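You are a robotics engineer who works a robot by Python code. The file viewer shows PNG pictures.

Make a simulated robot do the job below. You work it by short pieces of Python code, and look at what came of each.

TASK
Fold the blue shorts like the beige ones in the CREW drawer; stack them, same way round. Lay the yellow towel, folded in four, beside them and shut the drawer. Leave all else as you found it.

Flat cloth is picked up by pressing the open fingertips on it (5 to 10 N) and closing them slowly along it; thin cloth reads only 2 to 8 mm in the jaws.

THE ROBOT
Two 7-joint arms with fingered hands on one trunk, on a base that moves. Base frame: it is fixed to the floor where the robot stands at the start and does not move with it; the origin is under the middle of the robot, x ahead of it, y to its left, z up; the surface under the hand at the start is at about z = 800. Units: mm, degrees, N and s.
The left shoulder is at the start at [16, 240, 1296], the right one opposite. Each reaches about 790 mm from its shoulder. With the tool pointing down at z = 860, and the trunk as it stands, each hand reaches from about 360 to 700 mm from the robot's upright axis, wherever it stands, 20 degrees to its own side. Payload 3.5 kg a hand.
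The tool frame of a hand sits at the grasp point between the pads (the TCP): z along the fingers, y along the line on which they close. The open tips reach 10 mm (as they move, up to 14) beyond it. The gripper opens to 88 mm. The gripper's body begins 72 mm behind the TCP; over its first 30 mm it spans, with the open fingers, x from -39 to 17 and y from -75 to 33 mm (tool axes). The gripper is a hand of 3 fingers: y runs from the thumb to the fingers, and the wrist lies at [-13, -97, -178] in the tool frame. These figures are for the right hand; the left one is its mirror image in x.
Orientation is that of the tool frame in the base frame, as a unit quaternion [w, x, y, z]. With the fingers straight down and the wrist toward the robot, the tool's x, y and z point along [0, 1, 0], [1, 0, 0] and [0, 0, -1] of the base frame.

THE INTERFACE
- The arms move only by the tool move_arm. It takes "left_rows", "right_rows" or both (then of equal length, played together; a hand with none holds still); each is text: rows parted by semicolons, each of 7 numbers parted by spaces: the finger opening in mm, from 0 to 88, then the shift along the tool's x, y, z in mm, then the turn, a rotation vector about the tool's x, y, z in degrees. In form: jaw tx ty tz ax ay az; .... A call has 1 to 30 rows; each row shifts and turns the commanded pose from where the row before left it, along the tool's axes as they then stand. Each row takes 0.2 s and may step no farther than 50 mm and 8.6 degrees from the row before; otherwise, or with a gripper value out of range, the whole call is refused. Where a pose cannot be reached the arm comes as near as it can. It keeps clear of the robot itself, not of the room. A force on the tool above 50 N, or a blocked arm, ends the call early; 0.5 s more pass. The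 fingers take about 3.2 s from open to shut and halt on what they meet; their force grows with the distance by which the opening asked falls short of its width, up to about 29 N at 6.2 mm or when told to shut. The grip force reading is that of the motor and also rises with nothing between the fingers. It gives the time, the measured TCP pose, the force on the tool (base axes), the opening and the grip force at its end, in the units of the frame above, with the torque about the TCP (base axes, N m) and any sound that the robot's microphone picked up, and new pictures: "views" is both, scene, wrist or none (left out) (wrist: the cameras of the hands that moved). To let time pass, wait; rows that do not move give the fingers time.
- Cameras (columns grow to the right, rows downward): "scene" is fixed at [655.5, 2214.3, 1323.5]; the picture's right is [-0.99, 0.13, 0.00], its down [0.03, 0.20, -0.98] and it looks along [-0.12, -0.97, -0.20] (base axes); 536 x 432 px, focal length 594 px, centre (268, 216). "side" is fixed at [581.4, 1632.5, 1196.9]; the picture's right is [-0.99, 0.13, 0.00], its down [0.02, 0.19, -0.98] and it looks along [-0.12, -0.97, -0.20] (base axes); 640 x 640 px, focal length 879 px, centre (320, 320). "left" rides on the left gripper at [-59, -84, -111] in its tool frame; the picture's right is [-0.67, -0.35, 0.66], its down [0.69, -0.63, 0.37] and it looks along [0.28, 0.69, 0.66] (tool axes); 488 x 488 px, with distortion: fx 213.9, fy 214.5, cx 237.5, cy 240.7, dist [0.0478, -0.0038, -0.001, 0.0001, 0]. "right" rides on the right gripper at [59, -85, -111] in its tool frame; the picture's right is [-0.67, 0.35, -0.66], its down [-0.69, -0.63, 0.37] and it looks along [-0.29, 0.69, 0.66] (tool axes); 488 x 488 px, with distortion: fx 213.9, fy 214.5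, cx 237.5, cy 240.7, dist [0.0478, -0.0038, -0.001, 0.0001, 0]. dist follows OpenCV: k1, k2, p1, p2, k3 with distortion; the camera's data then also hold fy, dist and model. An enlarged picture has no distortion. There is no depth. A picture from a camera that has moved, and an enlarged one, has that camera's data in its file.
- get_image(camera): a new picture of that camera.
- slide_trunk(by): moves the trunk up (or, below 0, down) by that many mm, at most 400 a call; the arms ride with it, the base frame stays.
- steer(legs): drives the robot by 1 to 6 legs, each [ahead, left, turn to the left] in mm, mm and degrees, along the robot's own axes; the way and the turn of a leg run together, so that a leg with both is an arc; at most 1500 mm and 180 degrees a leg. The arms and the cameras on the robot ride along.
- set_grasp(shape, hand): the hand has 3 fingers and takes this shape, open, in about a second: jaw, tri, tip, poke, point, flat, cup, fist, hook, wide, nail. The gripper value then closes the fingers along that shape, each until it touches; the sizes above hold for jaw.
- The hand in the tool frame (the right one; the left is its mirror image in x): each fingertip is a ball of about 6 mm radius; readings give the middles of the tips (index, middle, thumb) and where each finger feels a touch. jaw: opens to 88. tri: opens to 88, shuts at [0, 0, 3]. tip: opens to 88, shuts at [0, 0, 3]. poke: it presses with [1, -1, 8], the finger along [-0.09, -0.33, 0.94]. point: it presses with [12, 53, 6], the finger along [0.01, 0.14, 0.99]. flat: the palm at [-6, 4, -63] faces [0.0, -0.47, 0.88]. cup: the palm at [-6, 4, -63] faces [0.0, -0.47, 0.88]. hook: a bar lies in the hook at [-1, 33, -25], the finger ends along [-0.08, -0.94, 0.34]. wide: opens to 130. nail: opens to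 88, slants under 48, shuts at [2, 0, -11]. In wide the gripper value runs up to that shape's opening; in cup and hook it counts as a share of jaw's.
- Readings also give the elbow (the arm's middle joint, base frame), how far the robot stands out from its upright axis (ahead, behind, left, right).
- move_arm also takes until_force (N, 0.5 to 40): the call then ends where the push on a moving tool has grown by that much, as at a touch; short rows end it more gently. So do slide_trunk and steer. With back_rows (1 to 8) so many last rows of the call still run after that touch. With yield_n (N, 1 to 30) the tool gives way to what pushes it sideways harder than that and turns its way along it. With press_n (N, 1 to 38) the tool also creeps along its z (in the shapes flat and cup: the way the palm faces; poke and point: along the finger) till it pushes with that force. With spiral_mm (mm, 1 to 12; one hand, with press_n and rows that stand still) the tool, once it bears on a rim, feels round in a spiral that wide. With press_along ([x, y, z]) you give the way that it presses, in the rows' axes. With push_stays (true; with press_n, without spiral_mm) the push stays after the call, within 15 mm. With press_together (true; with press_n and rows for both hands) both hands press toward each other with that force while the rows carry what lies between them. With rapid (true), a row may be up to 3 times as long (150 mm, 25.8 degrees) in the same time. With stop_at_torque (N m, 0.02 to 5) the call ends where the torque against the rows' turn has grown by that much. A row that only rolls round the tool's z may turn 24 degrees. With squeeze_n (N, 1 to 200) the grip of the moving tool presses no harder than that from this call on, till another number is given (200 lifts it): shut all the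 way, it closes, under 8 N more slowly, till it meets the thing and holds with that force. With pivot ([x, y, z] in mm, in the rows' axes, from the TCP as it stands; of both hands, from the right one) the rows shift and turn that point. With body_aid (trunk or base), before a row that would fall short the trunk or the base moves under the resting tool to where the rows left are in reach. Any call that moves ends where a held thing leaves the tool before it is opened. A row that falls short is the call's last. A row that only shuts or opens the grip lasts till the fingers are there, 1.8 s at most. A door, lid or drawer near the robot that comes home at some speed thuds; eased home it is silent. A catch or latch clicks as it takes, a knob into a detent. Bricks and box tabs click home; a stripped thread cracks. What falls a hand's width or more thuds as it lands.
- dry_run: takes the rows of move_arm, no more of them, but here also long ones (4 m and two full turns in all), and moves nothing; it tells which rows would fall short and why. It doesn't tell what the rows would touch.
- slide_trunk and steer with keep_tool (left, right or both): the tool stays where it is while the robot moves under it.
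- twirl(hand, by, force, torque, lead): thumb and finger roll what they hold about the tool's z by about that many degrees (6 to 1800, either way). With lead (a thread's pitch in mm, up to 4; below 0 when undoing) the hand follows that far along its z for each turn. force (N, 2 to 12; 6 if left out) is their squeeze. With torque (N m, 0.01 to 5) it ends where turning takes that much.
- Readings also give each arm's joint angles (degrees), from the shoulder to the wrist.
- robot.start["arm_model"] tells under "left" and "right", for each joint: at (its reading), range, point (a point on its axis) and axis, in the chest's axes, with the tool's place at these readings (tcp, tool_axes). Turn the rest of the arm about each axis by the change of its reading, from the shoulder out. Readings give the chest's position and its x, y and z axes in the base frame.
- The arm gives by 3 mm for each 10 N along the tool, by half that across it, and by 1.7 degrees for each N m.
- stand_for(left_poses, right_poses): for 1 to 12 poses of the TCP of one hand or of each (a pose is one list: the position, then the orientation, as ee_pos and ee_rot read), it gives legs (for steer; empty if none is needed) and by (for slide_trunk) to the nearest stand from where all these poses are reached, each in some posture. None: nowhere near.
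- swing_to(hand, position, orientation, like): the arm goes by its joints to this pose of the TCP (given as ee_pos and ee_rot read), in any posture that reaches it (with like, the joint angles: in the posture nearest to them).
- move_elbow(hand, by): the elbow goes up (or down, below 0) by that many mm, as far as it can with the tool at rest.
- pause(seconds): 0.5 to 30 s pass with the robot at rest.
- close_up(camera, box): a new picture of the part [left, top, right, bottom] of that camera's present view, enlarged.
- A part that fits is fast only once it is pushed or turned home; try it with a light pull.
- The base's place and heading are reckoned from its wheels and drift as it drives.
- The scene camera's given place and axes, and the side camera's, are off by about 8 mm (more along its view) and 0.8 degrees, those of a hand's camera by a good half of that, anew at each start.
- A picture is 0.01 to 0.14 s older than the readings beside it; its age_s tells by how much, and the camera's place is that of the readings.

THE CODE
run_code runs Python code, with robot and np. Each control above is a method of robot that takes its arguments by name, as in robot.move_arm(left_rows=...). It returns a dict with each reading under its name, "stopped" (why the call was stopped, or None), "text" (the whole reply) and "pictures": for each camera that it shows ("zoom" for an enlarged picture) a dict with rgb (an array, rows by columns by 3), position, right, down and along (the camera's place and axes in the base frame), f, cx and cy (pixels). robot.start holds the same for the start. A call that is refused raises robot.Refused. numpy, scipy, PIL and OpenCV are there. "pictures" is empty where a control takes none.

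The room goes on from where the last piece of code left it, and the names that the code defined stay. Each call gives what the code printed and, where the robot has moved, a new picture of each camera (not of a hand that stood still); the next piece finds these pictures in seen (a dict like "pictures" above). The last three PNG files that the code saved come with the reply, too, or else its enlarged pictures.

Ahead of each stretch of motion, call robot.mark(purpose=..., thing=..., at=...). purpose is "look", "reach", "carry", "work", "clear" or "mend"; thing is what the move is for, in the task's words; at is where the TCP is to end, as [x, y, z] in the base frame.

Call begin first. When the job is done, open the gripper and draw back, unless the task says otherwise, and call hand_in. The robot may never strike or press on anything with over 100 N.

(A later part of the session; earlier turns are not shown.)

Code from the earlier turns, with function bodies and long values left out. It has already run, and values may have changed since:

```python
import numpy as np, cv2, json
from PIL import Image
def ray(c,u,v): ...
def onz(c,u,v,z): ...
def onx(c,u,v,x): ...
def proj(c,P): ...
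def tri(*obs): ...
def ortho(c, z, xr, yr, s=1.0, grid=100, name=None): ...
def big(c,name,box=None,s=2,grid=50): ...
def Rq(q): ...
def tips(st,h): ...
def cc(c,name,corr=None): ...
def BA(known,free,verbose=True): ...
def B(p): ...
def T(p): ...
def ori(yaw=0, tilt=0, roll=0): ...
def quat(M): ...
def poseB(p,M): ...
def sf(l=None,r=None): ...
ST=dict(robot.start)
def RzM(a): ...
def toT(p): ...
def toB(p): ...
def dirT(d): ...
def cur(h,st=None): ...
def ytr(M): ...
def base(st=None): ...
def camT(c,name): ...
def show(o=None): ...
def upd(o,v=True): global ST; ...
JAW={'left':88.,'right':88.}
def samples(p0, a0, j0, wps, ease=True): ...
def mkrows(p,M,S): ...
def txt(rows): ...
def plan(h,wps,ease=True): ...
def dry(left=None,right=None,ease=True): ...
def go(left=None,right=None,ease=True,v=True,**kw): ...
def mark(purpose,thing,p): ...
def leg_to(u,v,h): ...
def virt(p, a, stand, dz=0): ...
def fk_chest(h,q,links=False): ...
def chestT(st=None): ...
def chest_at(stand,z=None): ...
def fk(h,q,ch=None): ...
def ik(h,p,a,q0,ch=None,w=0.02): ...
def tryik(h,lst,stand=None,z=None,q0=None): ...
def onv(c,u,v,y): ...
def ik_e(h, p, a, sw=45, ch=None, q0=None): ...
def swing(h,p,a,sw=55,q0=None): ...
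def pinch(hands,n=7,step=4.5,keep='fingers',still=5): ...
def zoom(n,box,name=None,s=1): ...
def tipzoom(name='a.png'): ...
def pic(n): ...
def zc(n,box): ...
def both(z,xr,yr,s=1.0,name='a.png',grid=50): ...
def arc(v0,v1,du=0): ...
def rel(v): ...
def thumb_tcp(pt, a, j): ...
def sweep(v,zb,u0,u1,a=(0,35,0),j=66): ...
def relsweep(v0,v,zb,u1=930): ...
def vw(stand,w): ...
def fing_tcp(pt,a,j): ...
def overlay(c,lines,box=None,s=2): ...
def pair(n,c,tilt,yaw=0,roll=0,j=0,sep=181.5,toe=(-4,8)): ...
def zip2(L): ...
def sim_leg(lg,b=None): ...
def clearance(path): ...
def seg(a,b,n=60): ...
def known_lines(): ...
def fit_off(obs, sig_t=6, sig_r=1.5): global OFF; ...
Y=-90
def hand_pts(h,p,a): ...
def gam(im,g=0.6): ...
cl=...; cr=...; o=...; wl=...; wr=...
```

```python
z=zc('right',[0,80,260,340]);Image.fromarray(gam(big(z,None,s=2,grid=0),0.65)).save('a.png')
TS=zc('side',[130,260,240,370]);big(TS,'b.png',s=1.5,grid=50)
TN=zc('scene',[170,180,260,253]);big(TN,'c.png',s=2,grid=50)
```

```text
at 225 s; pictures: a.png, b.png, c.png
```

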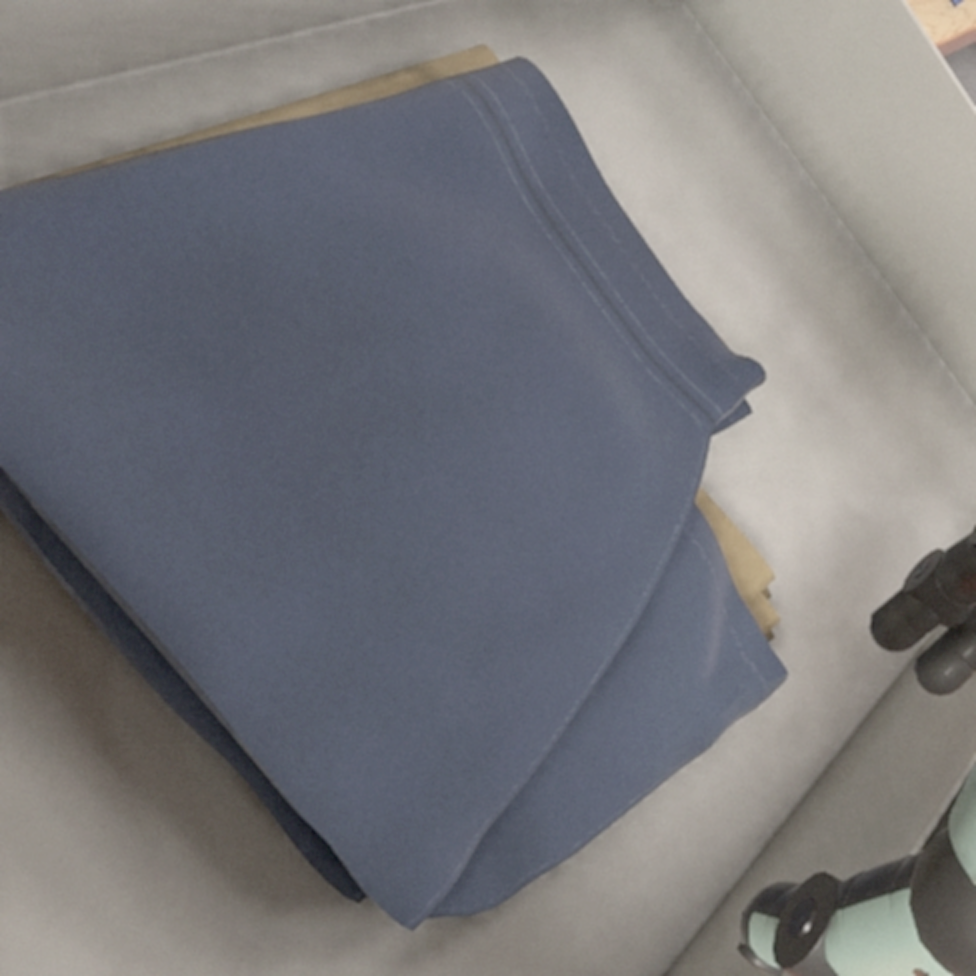

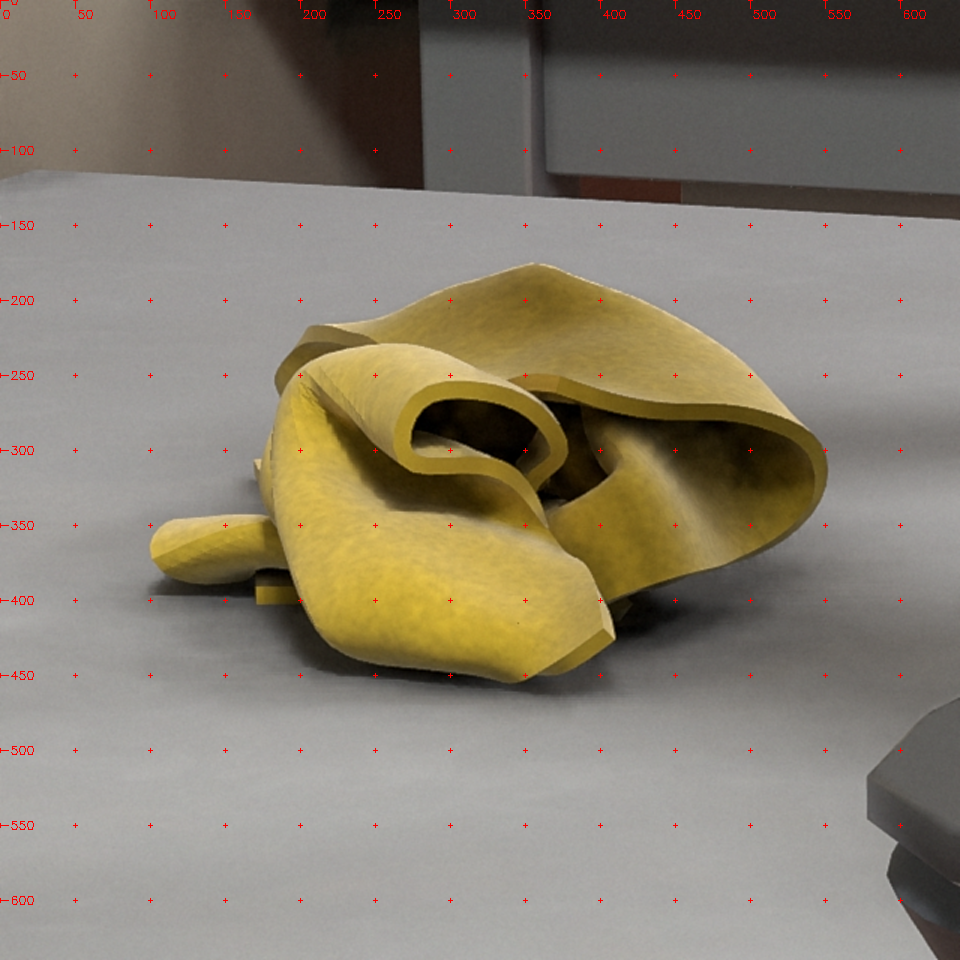

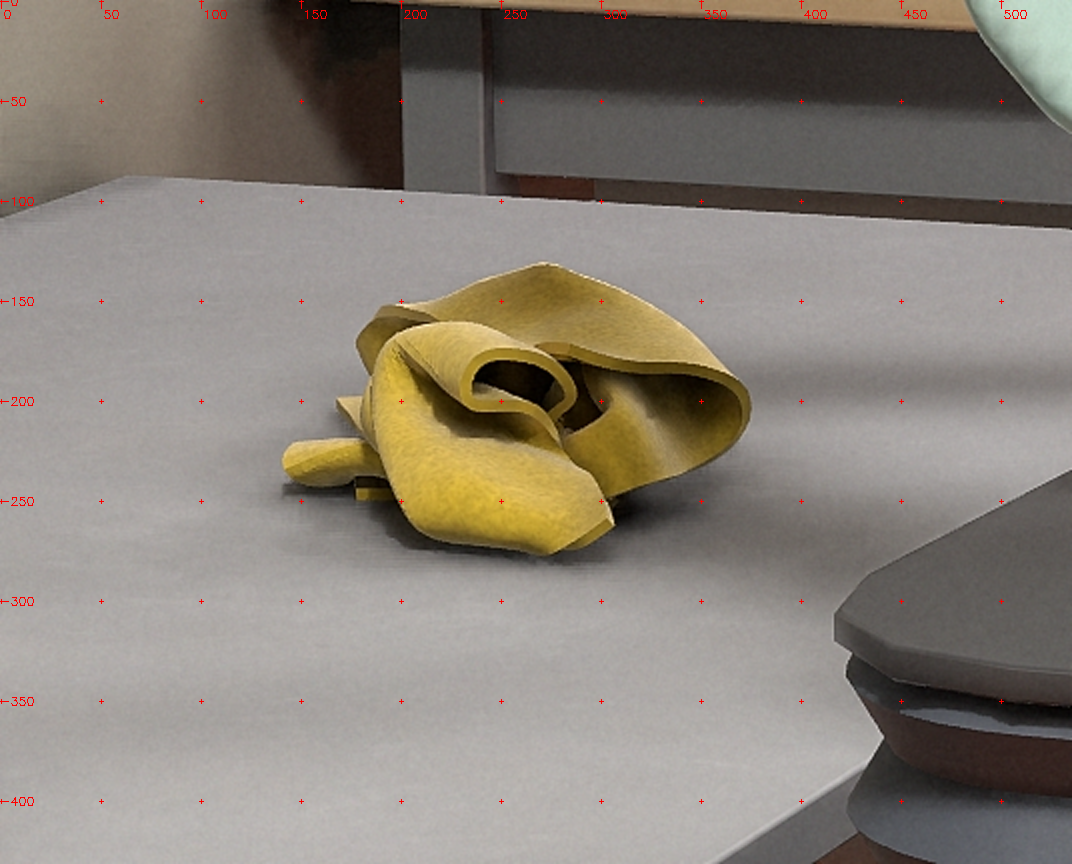

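```python
for tgt in [(175,400,-50),(160,410,0)]: print(tgt,clearance(sim_leg(leg_to(*tgt))))
print(clearance(sim_leg(leg_to(160,410,0))))
mark('reach','yellow towel',(615,100,820))
o=upd(robot.steer(legs=[leg_to(172,398,-42)]))
RAWL=robot.get_image(camera='left')['pictures']['left'];RAWR=robot.get_image(camera='right')['pictures']['right']
Image.fromarray(np.hstack([overlay(camT(RAWL,'left'),known_lines(),None,1.3),overlay(camT(RAWR,'right'),known_lines(),None,1.3)])).save('a.png')
```

```text
(175, 400, -50) (22, 51)
(160, 410, 0) (15, 48)
(15, 48)
t 227.6 stopped None base [175.6 399.7 -41.1] chest [ 185.  393. 1156.] pitch 7.7 trunk [-233.0, 222.0]
  left [669.1 228.7 879.2] [-41.4 -12.6   0.1] w 55.8 gf 0.0 F [-0.1  0.   0. ] elb [ 677.  560. 1102.] q [64, 62, -62, 113, 81, -90, 94]
  right [520.5  52.9 880.3] [-33.7 -11.8  -0.3] w 53.8 gf 0.0 F [ 0.8 -0.6  0.3] elb [214.  25. 940.] q [47, 13, -31, 102, 68, -133, 90]
at 228 s; pictures: scene, right, left, side, a.png
```

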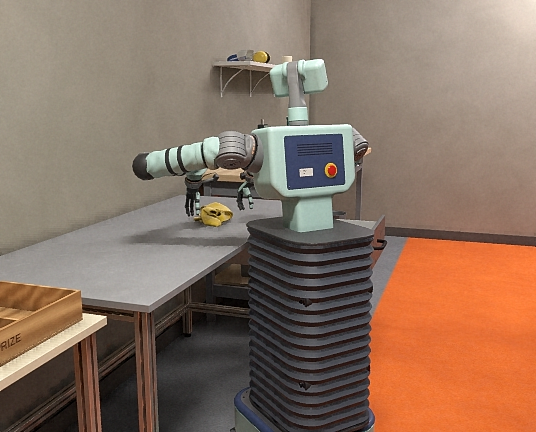

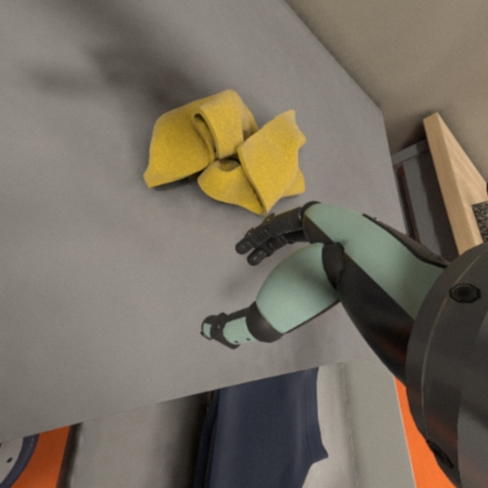

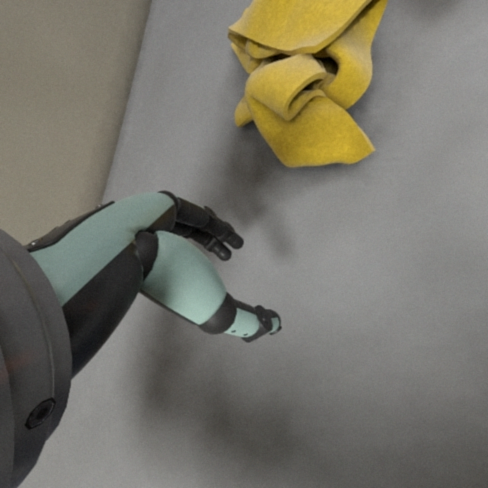

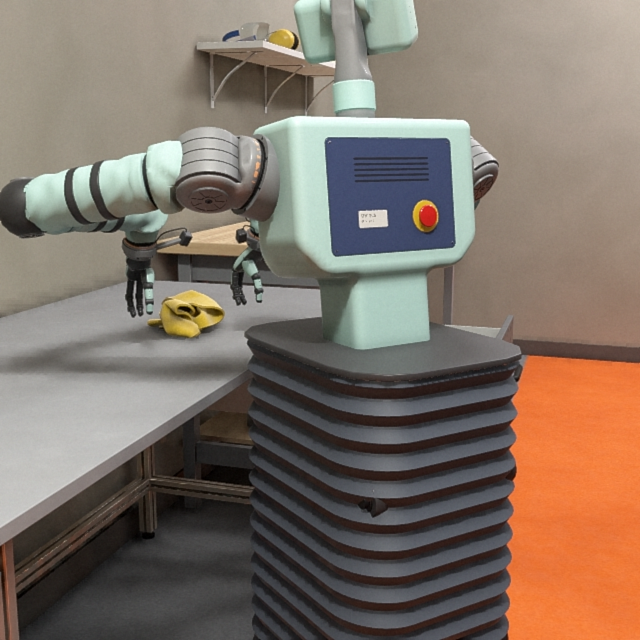

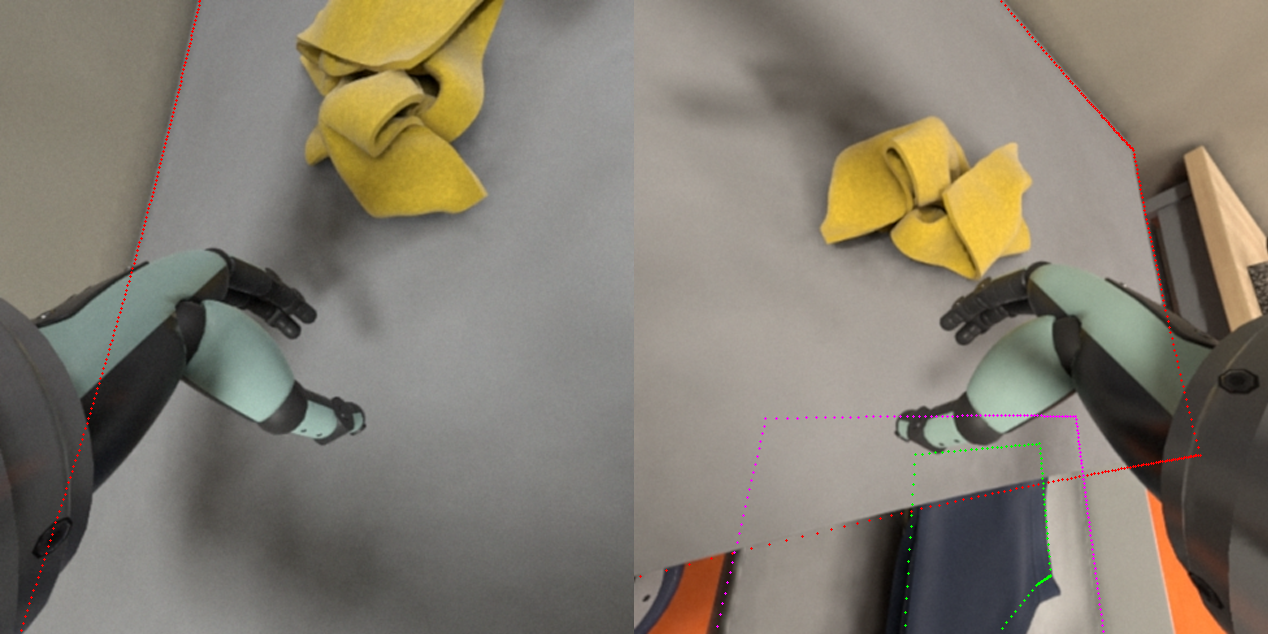

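```python
TL_=zc('left',[205,0,405,200]);TR_=zc('right',[125,60,325,260])
big(TL_,'a.png',s=2,grid=50);big(TR_,'b.png',s=2,grid=50)
```

```text
at 228 s; pictures: a.png, b.png
```

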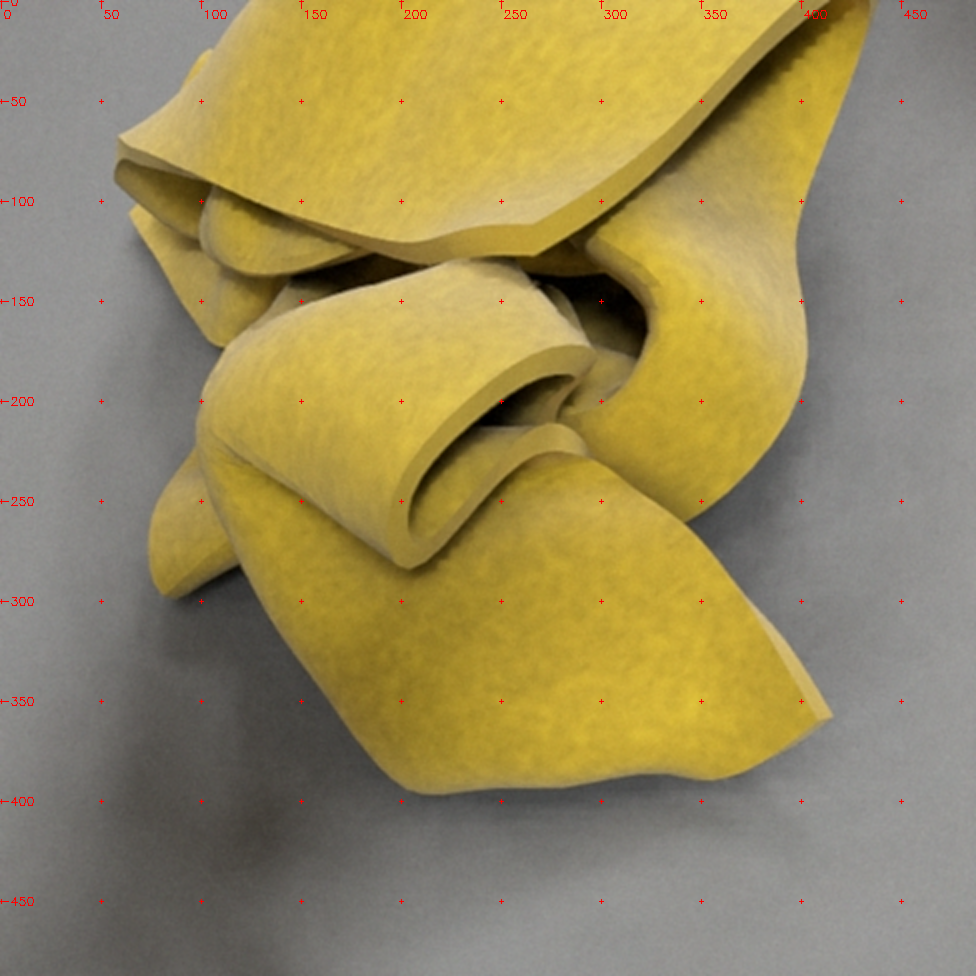

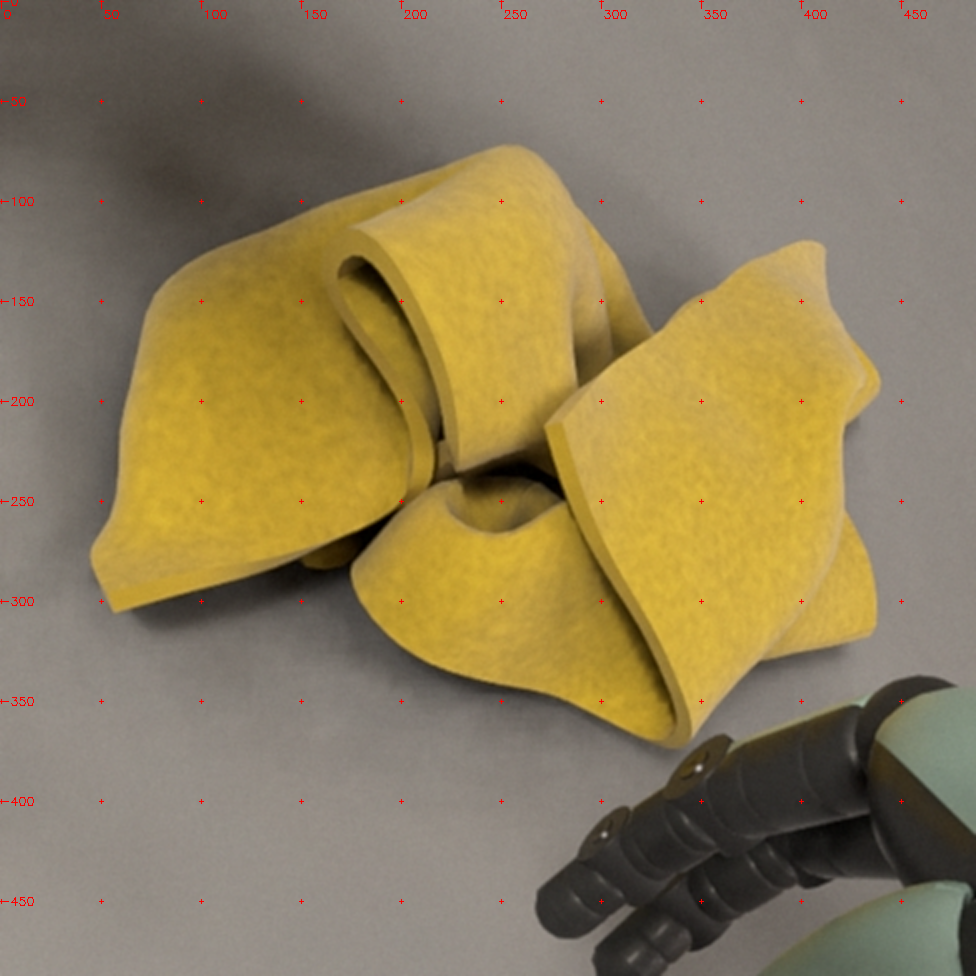

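```python
A_=tri((TL_,415,357),(TR_,57,304),(TS,408,423));print('A',A_)
B_=tri((TL_,268,120),(TR_,274,212),(TS,372,255));print('B',B_, tri((TL_,268,120),(TR_,274,212)))
def curve3(c1,pts1,c2,pts2,n=200):
    # match points of a polyline in view 1 with a polyline in view 2 along the rays
    P2=np.array(pts2,float);t=np.r_[0,np.cumsum(np.linalg.norm(np.diff(P2,axis=0),axis=1))];tt=np.linspace(0,t[-1],n)
    Q=np.stack([np.interp(tt,t,P2[:,0]),np.interp(tt,t,P2[:,1])],1);out=[]
    for uv in pts1:
        r=[tri((c1,*uv),(c2,*q)) for q in Q];k=int(np.argmin([x[1][0] for x in r]));out.append(r[k]);print('  ',uv,r[k])
    return out
print('B edge 1');curve3(TL_,[(300,105),(340,72),(380,28),(405,3)],TR_,[(277,212),(298,270),(325,320),(342,355),(338,370)])
print('B edge 2');curve3(TL_,[(235,117),(200,124),(130,100),(60,70)],TR_,[(274,212),(300,188),(335,160),(375,130),(405,120)])
print('A edge 1');curve3(TL_,[(385,310),(345,262),(295,226)],TR_,[(57,304),(110,288),(160,272),(200,252),(212,230)])
print('A edge 2');curve3(TL_,[(362,387),(280,392),(210,395)],TR_,[(57,304),(45,278),(58,250),(63,205),(75,152),(95,130)])
Image.fromarray(np.hstack([ortho(camT(RAWL,'left'),835,(560,840),(-140,160),2,50),ortho(camT(RAWR,'right'),835,(560,840),(-140,160),2,50)])).save('a.png')
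```

```text
A (array([607.6, 108.1, 817.3]), [1.2, 0.3, 1.0])
B (array([651.5,  42.2, 863.6]), [1.6, 0.2, 1.5]) (array([653.7,  40.6, 861.3]), [0.1, 0.1])
B edge 1
   (300, 105) (array([651.8,  13.1, 840.2]), [0.0, 0.0])
   (340, 72) (array([645.7, -22.8, 818.3]), [0.0, 0.0])
   (380, 28) (array([627.5,  -5.7, 840.1]), [0.0, 0.0])
   (405, 3) (array([619.6,  -4.9, 844.7]), [0.0, 0.0])
B edge 2
   (235, 117) (array([666.8,  31.7, 860.2]), [0.1, 0.1])
   (200, 124) (array([684.4,  19.6, 854.2]), [0.1, 0.1])
   (130, 100) (array([719.8,  -7.3, 856.6]), [0.0, 0.0])
   (60, 70) (array([769.7, -52.4, 854.7]), [0.6, 0.6])
A edge 1
   (385, 310) (array([618.5,  91.7, 820.8]), [0.0, 0.0])
   (345, 262) (array([632.6,  71.9, 824.6]), [0.0, 0.0])
   (295, 226) (array([650.6,  55.5, 829.9]), [0.1, 0.1])
A edge 2
   (362, 387) (array([625.4, 111.4, 806. ]), [0.1, 0.1])
   (280, 392) (array([654.6, 110.1, 807.7]), [0.1, 0.1])
   (210, 395) (array([682.3, 109.9, 812.3]), [0.1, 0.1])
at 228 s; pictures: a.png
```

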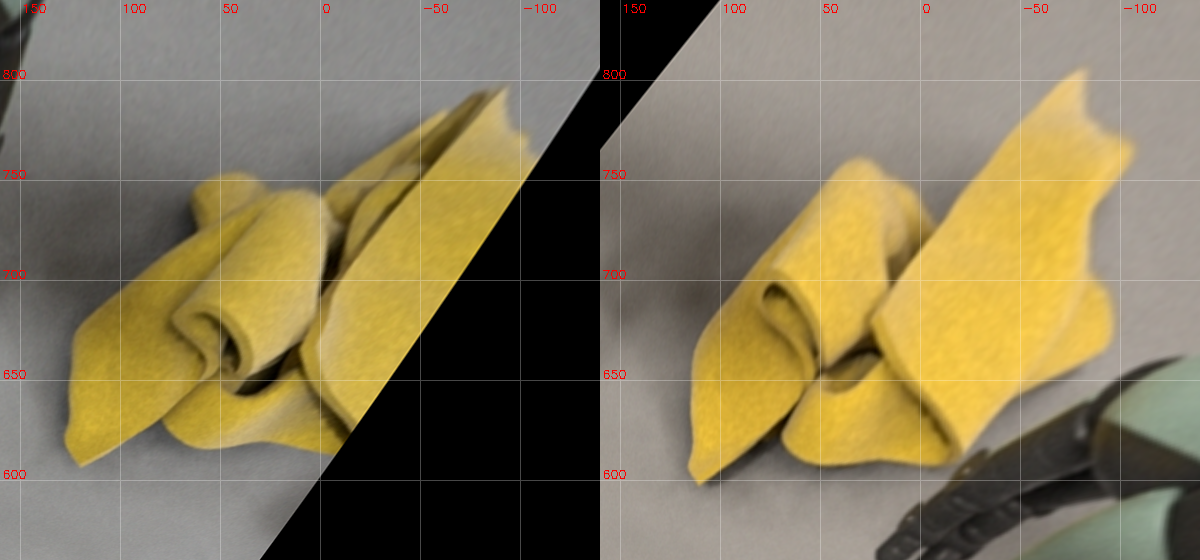

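```python
aA=(-25,40,0);aB=(8,50,0)
wl=[(6,(620,185,880),(-33,12,0),50),(7,thumb_tcp((585,116,814),aA,44),aA,44)]
wr=[(6,(575,20,885),(-12,18,0),50),(7,thumb_tcp((598,7,846),aB,44),aB,44)]
o=dry(left=wl+[(4,thumb_tcp((622,99,807.5),aA,44),aA,44)],right=wr+[(4,thumb_tcp((652,14,842),aB,44),aB,44)])
if 'every row is in reach' in o['text']:
    mark('reach','yellow towel',(657,14,852))
    go(left=wl,right=wr)
    cl=pic('left');cr=pic('right')
    pts=[(np.array([[607.6,108.1,817.3],[653,41,862]]),(255,0,0)),(seg((585,116,807.5),(622,99,807.5),8),(0,0,255)),(seg((598,7,842),(652,14,842),8),(0,255,0))]
    Image.fromarray(np.hstack([overlay(cl,pts,[180,150,400,400],3),overlay(cr,pts,[80,150,300,400],3)])).save('a.png')
```

```text
left 17 max step 16.1 5.5
right 17 max step 17.0 7.3
every row is in reach
left fingertips at the last pose, as now bent (base frame): [[620.0, -217.0, 847.0], [633.0, -209.0, 847.0], [592.0, -174.0, 804.0]]
right fingertips at the last pose, as now bent (base frame): [[624.0, -274.0, 890.0], [620.0, -287.0, 890.0], [581.0, -265.0, 839.0]]
t 231.4 stopped None base [175.5 399.5 -41.1] chest [ 184.  392. 1157.] pitch 7.7 trunk [-233.0, 222.0]
  left [603.7 108.1 834.8] [-25.2  40.2   0.2] w 43.9 gf 0.0 F [-0.4 -0.5  0.5] elb [594. 434. 973.] q [56, 25, -81, 100, 20, -127, 147]
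  right [613.7   9.8 869.7] [ 8.2 50.1 -0.1] w 44.2 gf 0.1 F [-0.8 -1.8 -2.4] elb [133. -41. 959.] q [44, 34, -51, 84, 28, 4, 19]
  > left joints allow a turn about the tool's z of: [200.0, -60.0]
  > right joints allow a turn about the tool's z of: [40.0, -260.0]
at 231 s; pictures: scene, right, left, side, a.png
```

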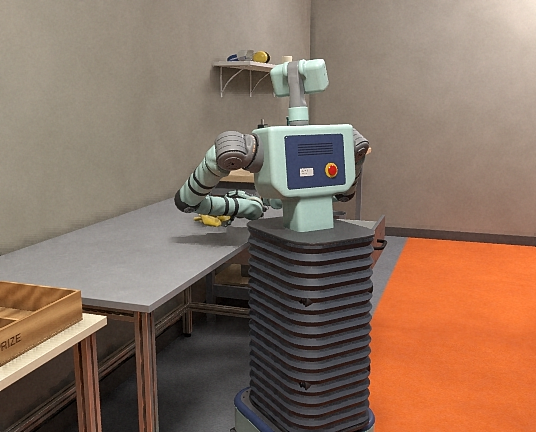

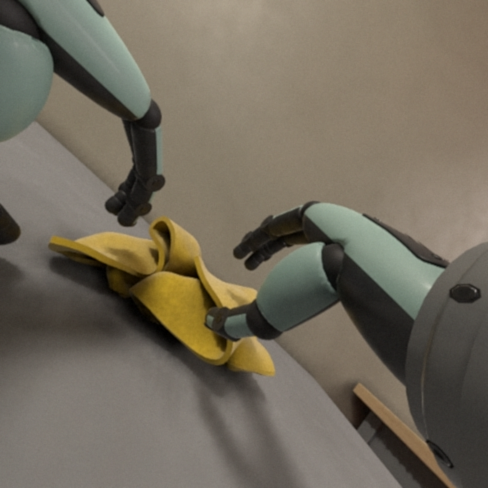

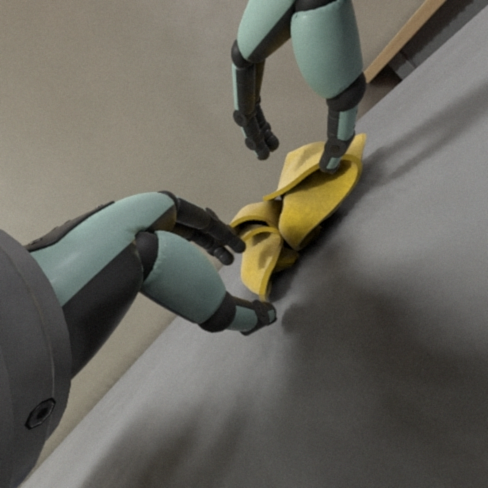

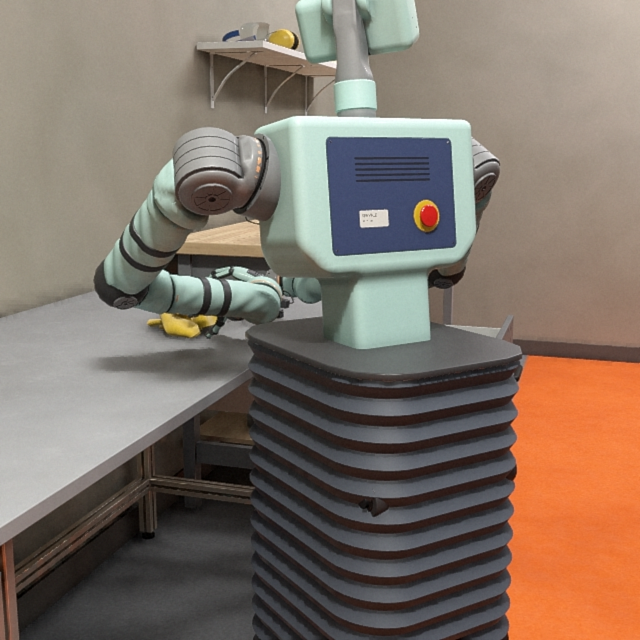

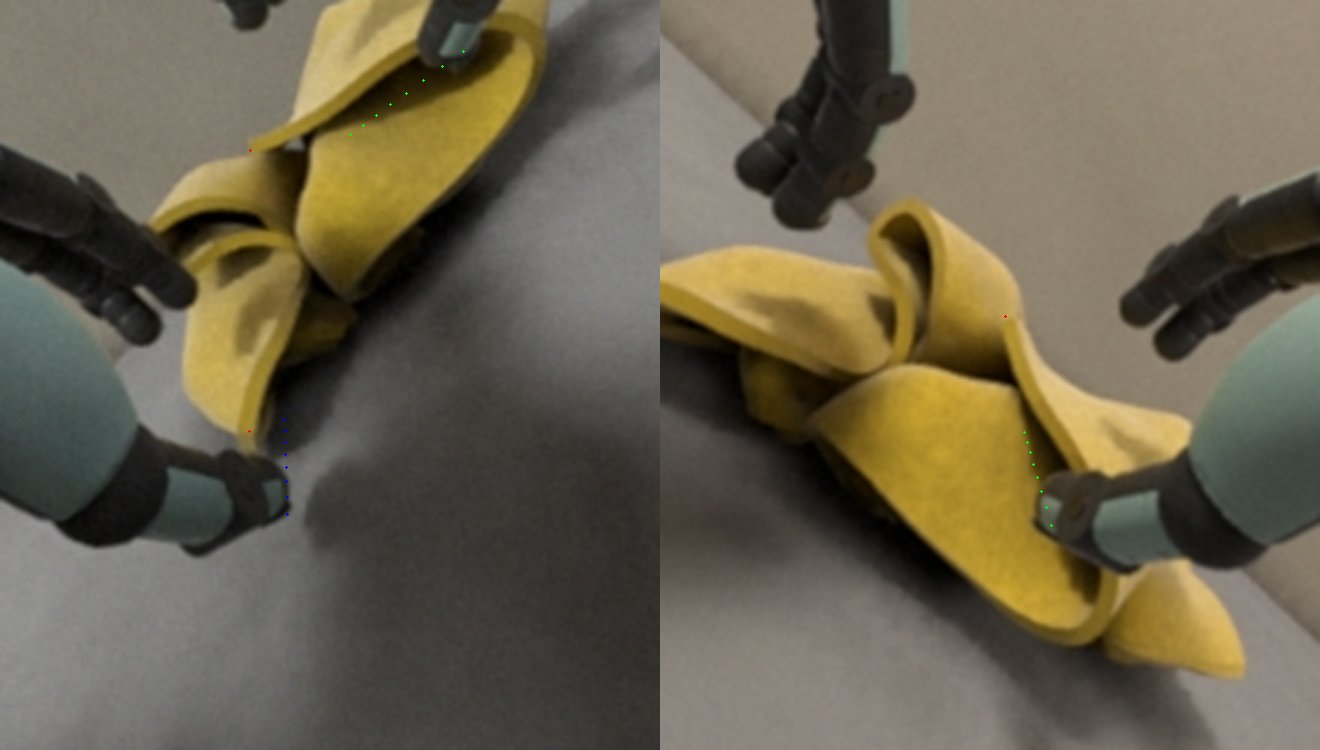

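```python
show()
import inspect
from PIL import Image
for n in ('left','right'):
    c=pic(n)
    print(c.keys() if hasattr(c,'keys') else type(c))
    Image.fromarray(c['rgb']).resize((976,976),Image.LANCZOS).save(f'/tmp/{n}.png')
c=zc('side',[250,230,450,380])
Image.fromarray(c['rgb']).save('/tmp/sidez.png')
```

```text
t 231.4 stopped None base [175.5 399.5 -41.1] chest [ 184.  392. 1157.] pitch 7.7 trunk [-233.0, 222.0]
  left [603.7 108.1 834.8] [-25.2  40.2   0.2] w 43.9 gf 0.0 F [-0.4 -0.5  0.5] elb [594. 434. 973.] q [56, 25, -81, 100, 20, -127, 147]
  right [613.7   9.8 869.7] [ 8.2 50.1 -0.1] w 44.2 gf 0.1 F [-0.8 -1.8 -2.4] elb [133. -41. 959.] q [44, 34, -51, 84, 28, 4, 19]
  > left joints allow a turn about the tool's z of: [200.0, -60.0]
  > right joints allow a turn about the tool's z of: [40.0, -260.0]
dict_keys(['position', 'right', 'down', 'along', 'f', 'cx', 'cy', 'fy', 'dist', 'model', 'age_s', 'rgb'])
dict_keys(['position', 'right', 'down', 'along', 'f', 'cx', 'cy', 'fy', 'dist', 'model', 'age_s', 'rgb'])
at 231 s; pictures: left.png, right.png, sidez.png
```

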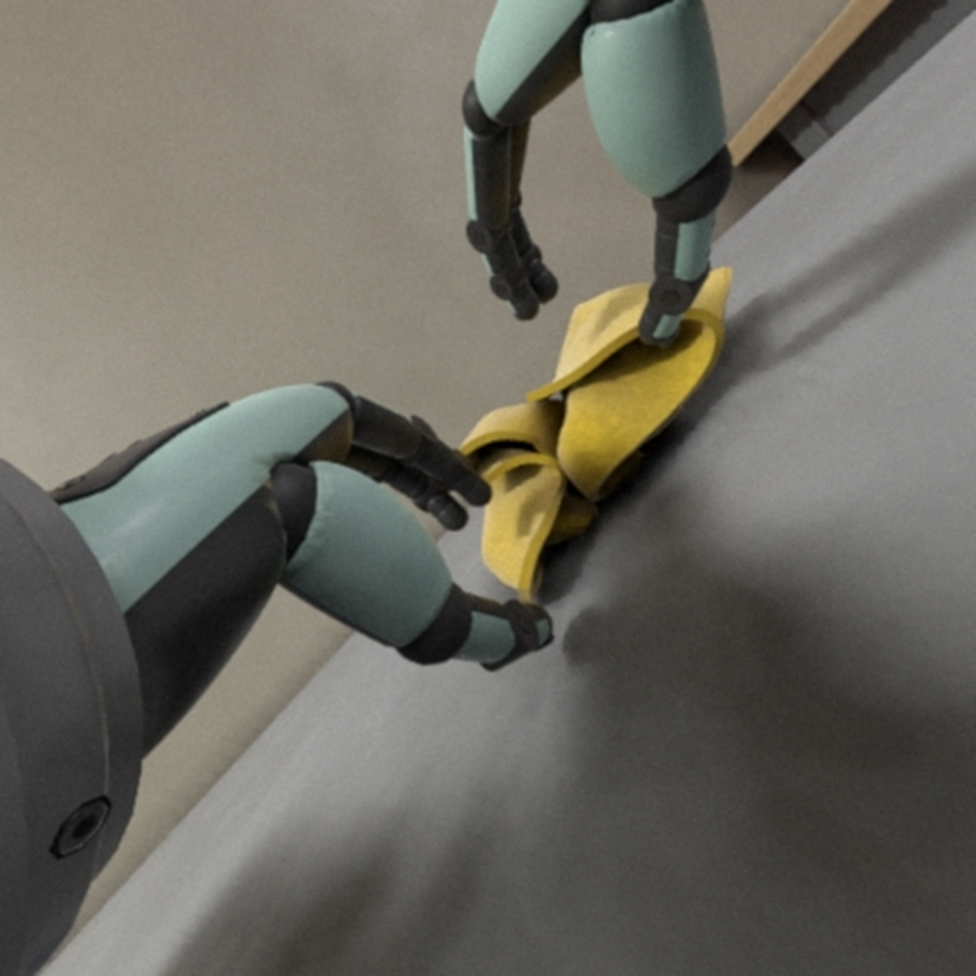

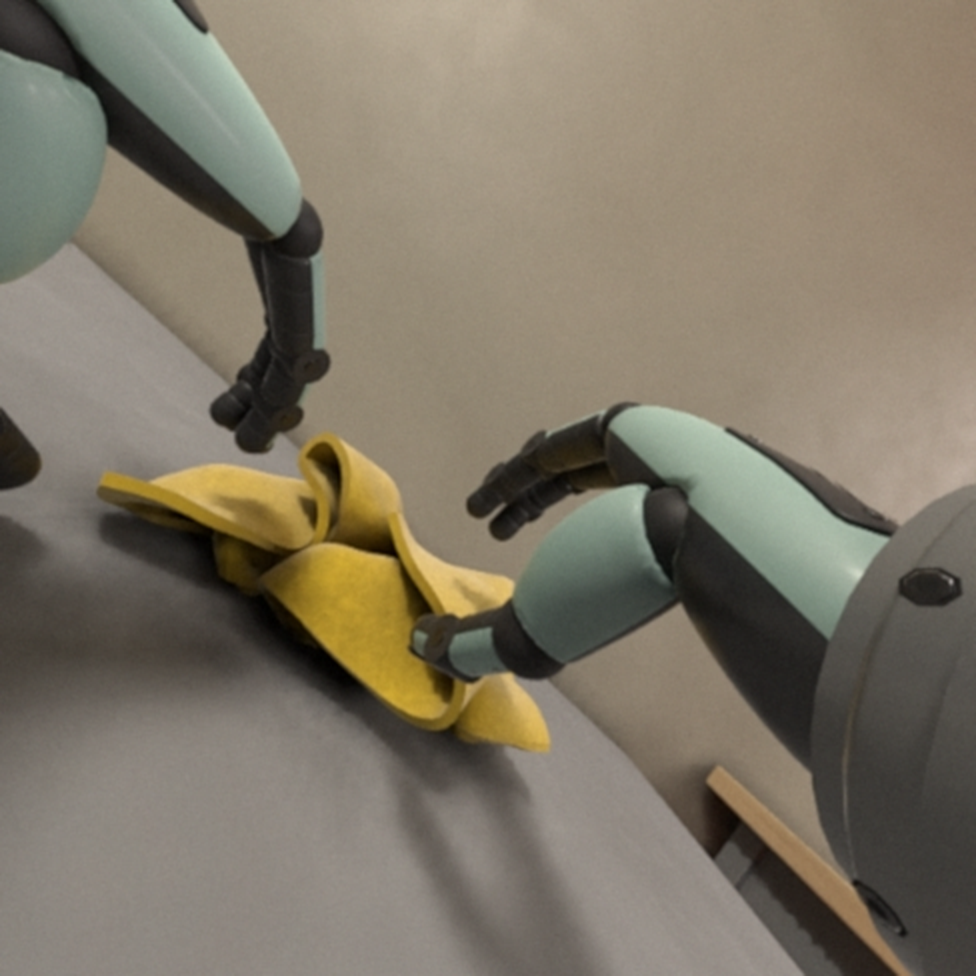

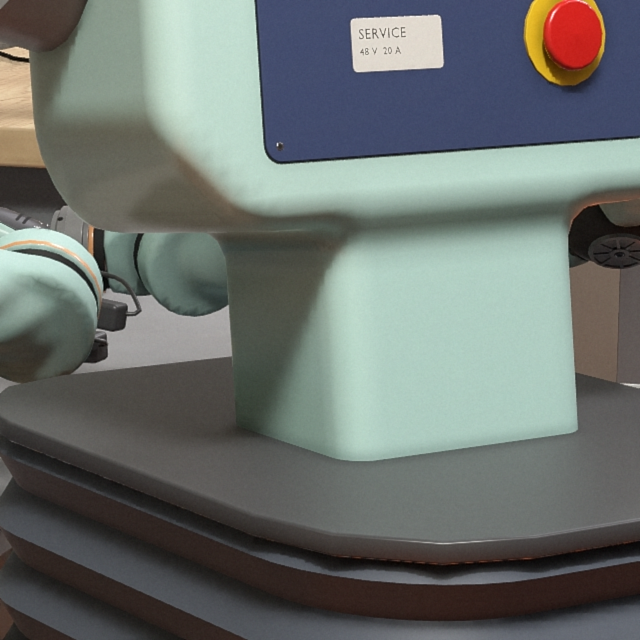

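```python
c=pic('side'); Image.fromarray(c['rgb']).save('/tmp/side.png')
c=zc('left',[210,130,380,320]); Image.fromarray(gam(c['rgb']) if False else c['rgb']).resize((900,int(900*c['rgb'].shape[0]/c['rgb'].shape[1])),Image.LANCZOS).save('/tmp/lz.png')
c=zc('right',[30,190,290,400]); Image.fromarray(c['rgb']).resize((1000,int(1000*c['rgb'].shape[0]/c['rgb'].shape[1])),Image.LANCZOS).save('/tmp/rz.png')
import dis
print(aA,aB, JAW)
print(thumb_tcp((622,99,807.5),aA,44), thumb_tcp((622,99,807.5),aA,0), thumb_tcp((652,14,842),aB,44),thumb_tcp((652,14,847),aB,0))
print(ST.keys())
```

```text
(-25, 40, 0) (8, 50, 0) {'left': 44.0, 'right': 44.0}
[640.37743019  90.43046356 827.51707033] [625.10344522  97.55283973 813.37574292] [668.33275457  16.29541896 865.23407369] [654.32904958  14.32732657 853.38109594]
dict_keys(['stopped', 'text', 't', 'left_ee_pos', 'left_ee_rot', 'left_contact_force', 'left_wrist_torque', 'left_gripper_width', 'left_grip_force', 'left_shape', 'left_fingertips', 'left_joint angles', 'left_elbow', 'right_ee_pos', 'right_ee_rot', 'right_contact_force', 'right_wrist_torque', 'right_gripper_width', 'right_grip_force', 'right_shape', 'right_fingertips', 'right_joint angles', 'right_elbow', "left joints allow a turn about the tool's z of", "right joints allow a turn about the tool's z of", 'trunk travel left (down, up)', 'robot x, y, heading', 'stands out', 'chest position', 'chest axes', 'pictures'])
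at 231 s; pictures: side.png, lz.png, rz.png
```

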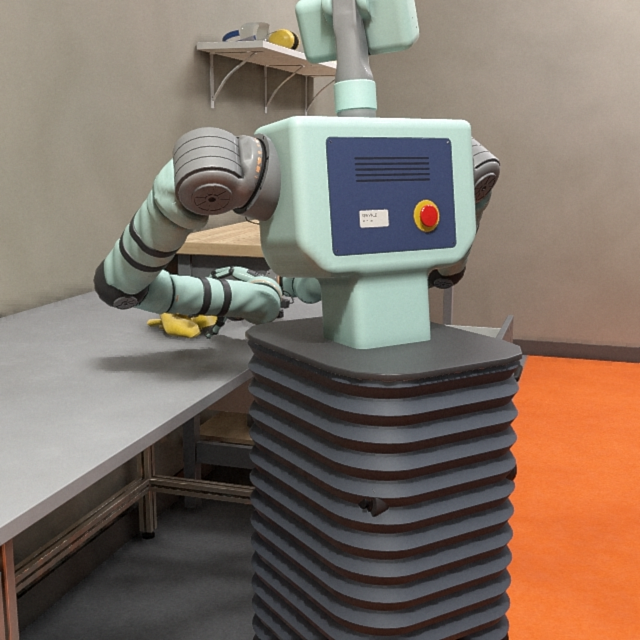

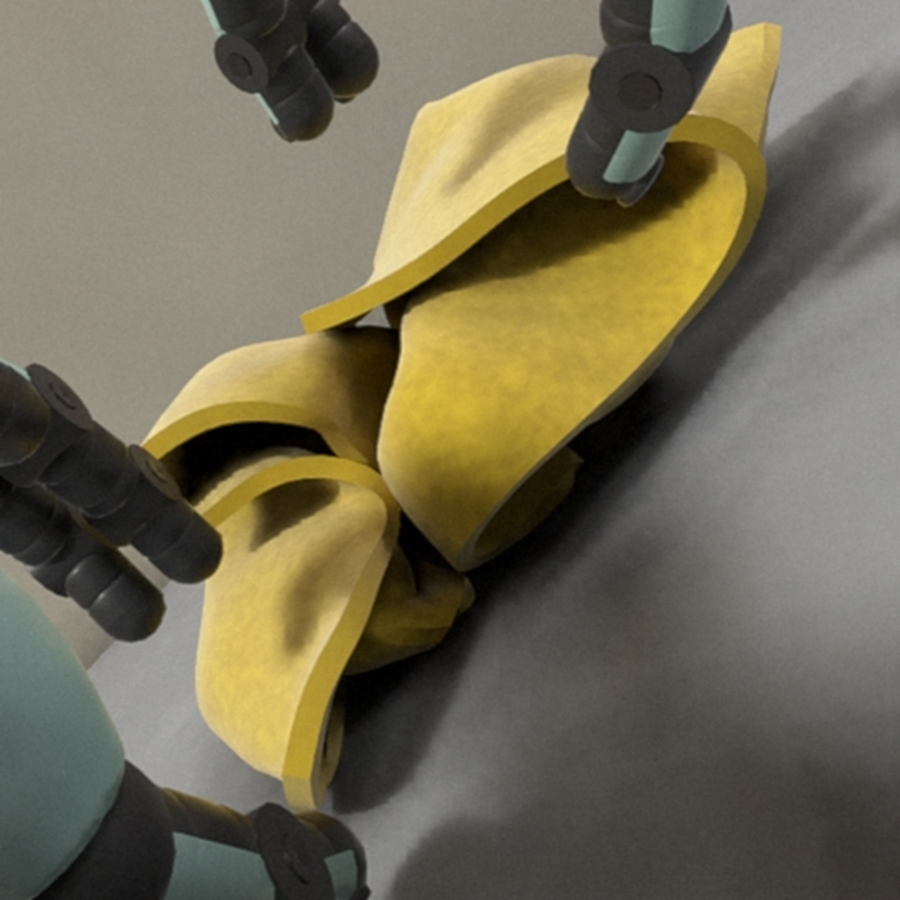

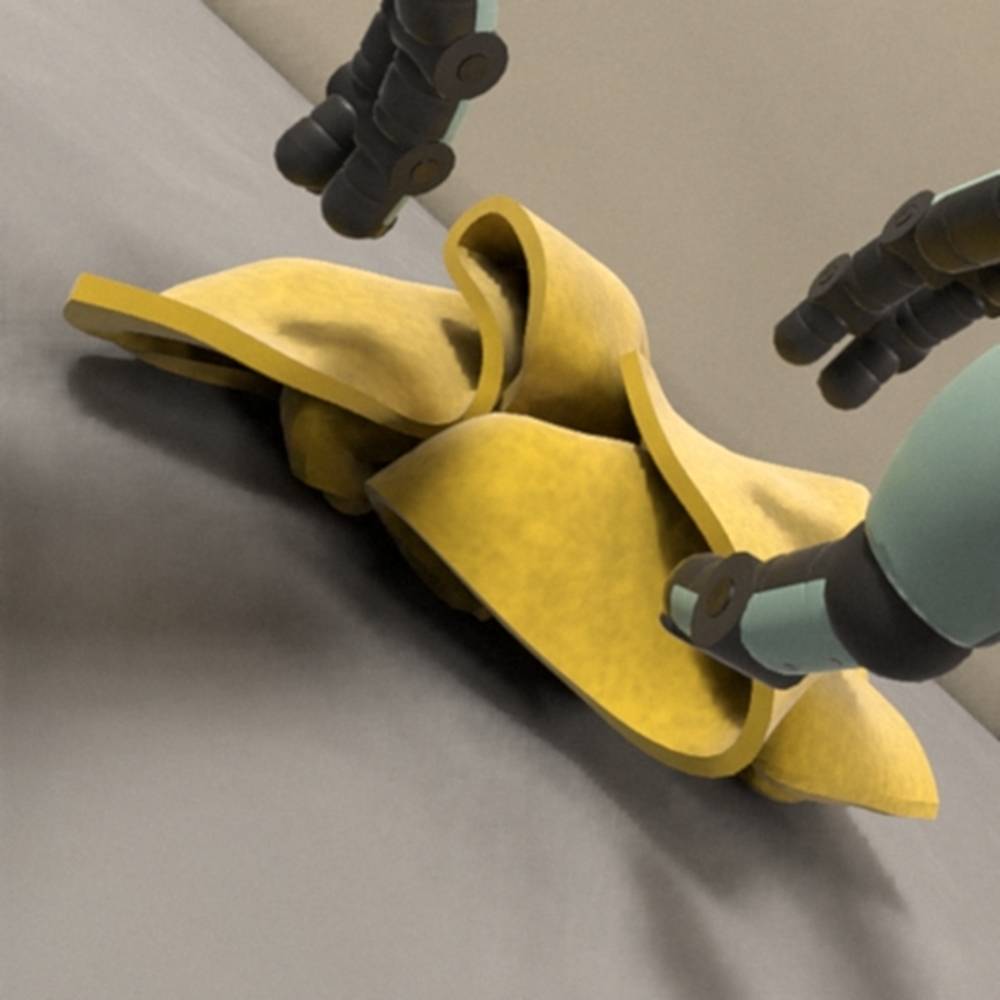

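```python
cL=zc('left',[210,130,380,320]); cR=zc('right',[30,190,290,400])
print(cL['rgb'].shape,cR['rgb'].shape)
def fpts(tcp,a,j,h):
    R=ori(*a)
    R=R.as_matrix() if hasattr(R,'as_matrix') else np.array(R)
    s=-1 if h=='left' else 1
    d=j/2+6
    return [np.array(tcp)+R@np.array(p) for p in ([5*s,d,3],[-9*s,d,3],[0,-d-1,3])]
print(type(ori(0,0,0)))
print(fpts(cur('left')[0],aA,44,'left'), [toT(p) for p in tips(ST,'left')])
from PIL import ImageDraw
def dots(c,pts,name,s=1.5):
    im=Image.fromarray(c['rgb']); im=im.resize((int(im.width*s),int(im.height*s)),Image.LANCZOS); d=ImageDraw.Draw(im)
    for p,col in pts:
        uv=np.array(proj(c,np.array(p,float))).ravel()[:2]*s
        dist=np.dot(np.array(p)-np.array(c['position']),c['along'])
        r=6*c['f']/dist*s
        d.ellipse([uv[0]-r,uv[1]-r,uv[0]+r,uv[1]+r],outline=col,width=2)
    im.save(name)
P=[]
for tp,a,j,h,col in (((622,99,807.5),aA,32,'left','red'),((622,99,807.5),aA,4,'left','blue'),((652,14,842),aB,40,'right','red'),((652,14,847),aB,4,'right','blue')):
    for p in fpts(thumb_tcp(tp,a,j),a,j,h): P.append((p,col))
dots(cL,P,'/tmp/a.png'); dots(cR,P,'/tmp/b.png')
```

```text
(488, 488, 3) (488, 488, 3)
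<class 'numpy.ndarray'>
[array([622.77967587,  93.72590073, 850.49991974]), array([628.69633153, 106.41420975, 850.49991974]), array([585.31926067, 116.71086881, 813.86102599])] [array([623.27504348,  94.49594433, 850.35108839]), array([629.18660078, 106.08404116, 849.56400385]), array([585.75769008, 116.72419059, 813.26115361])]
at 231 s; pictures: a.png, b.png
```

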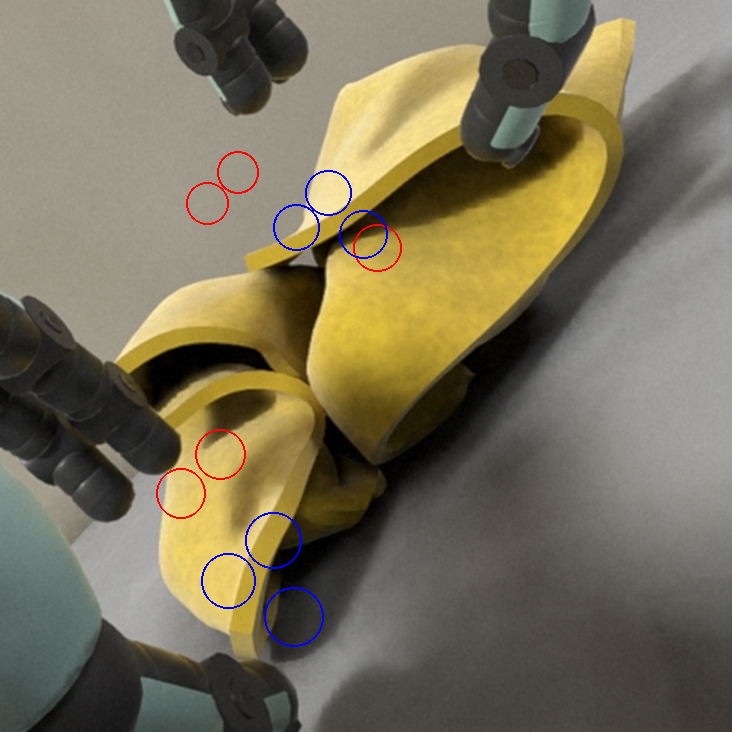

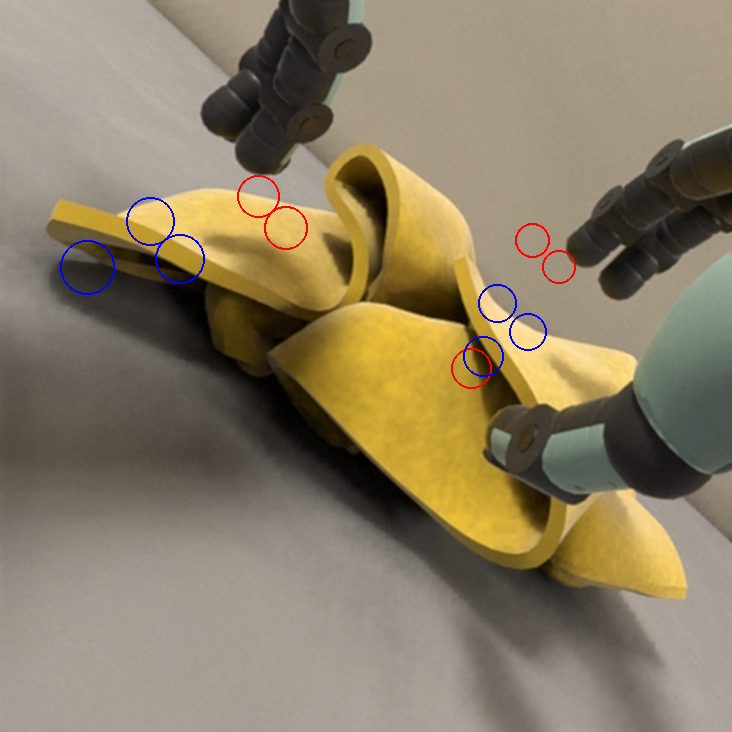

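```python
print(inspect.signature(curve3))
s=1.5
eL=np.array([(245,645),(248,600),(255,565),(270,530),(287,495),(303,460),(317,425)])/s
eR=np.array([(58,215),(100,220),(150,238),(200,262),(250,283),(300,305),(325,311)])/s
def dense(e,n=200):
    d=np.r_[0,np.cumsum(np.linalg.norm(np.diff(e,axis=0),axis=1))]
    t=np.linspace(0,d[-1],n); return np.c_[np.interp(t,d,e[:,0]),np.interp(t,d,e[:,1])]
def ray(c,u,v):
    d=np.array(c['along'])+np.array(c['right'])*(u-c['cx'])/c['f']+np.array(c['down'])*(v-c['cy'])/c['f']
    return np.array(c['position']),d/np.linalg.norm(d)
def tri2(c1,p1,c2,p2):
    o1,d1=ray(c1,*p1);o2,d2=ray(c2,*p2)
    t=np.linalg.lstsq(np.c_[d1,-d2],o2-o1,rcond=None)[0]
    a=o1+t[0]*d1;b=o2+t[1]*d2
    return (a+b)/2,np.linalg.norm(a-b)
for p in eL:
    r=min((tri2(cL,p,cR,q) for q in dense(eR)),key=lambda x:x[1]); print(np.round(r[0],1),round(r[1],2))
print('B edge')
eL2=np.array([(250,262),(300,248),(350,215),(400,172),(450,145)])/s
eR2=np.array([(460,260),(466,300),(490,345),(515,380),(530,405)])/s
for p in eL2:
    r=min((tri2(cL,p,cR,q) for q in dense(eR2)),key=lambda x:x[1]); print(np.round(r[0],1),round(r[1],2))
```

```text
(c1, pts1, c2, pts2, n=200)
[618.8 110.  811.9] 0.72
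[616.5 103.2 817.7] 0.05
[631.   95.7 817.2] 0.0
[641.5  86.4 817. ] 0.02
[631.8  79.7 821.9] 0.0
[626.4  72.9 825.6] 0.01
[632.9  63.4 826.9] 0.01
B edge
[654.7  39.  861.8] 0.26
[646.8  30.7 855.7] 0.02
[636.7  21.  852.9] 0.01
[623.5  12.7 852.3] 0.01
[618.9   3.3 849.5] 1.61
at 231 s; pictures: none, as the robot has not moved
```

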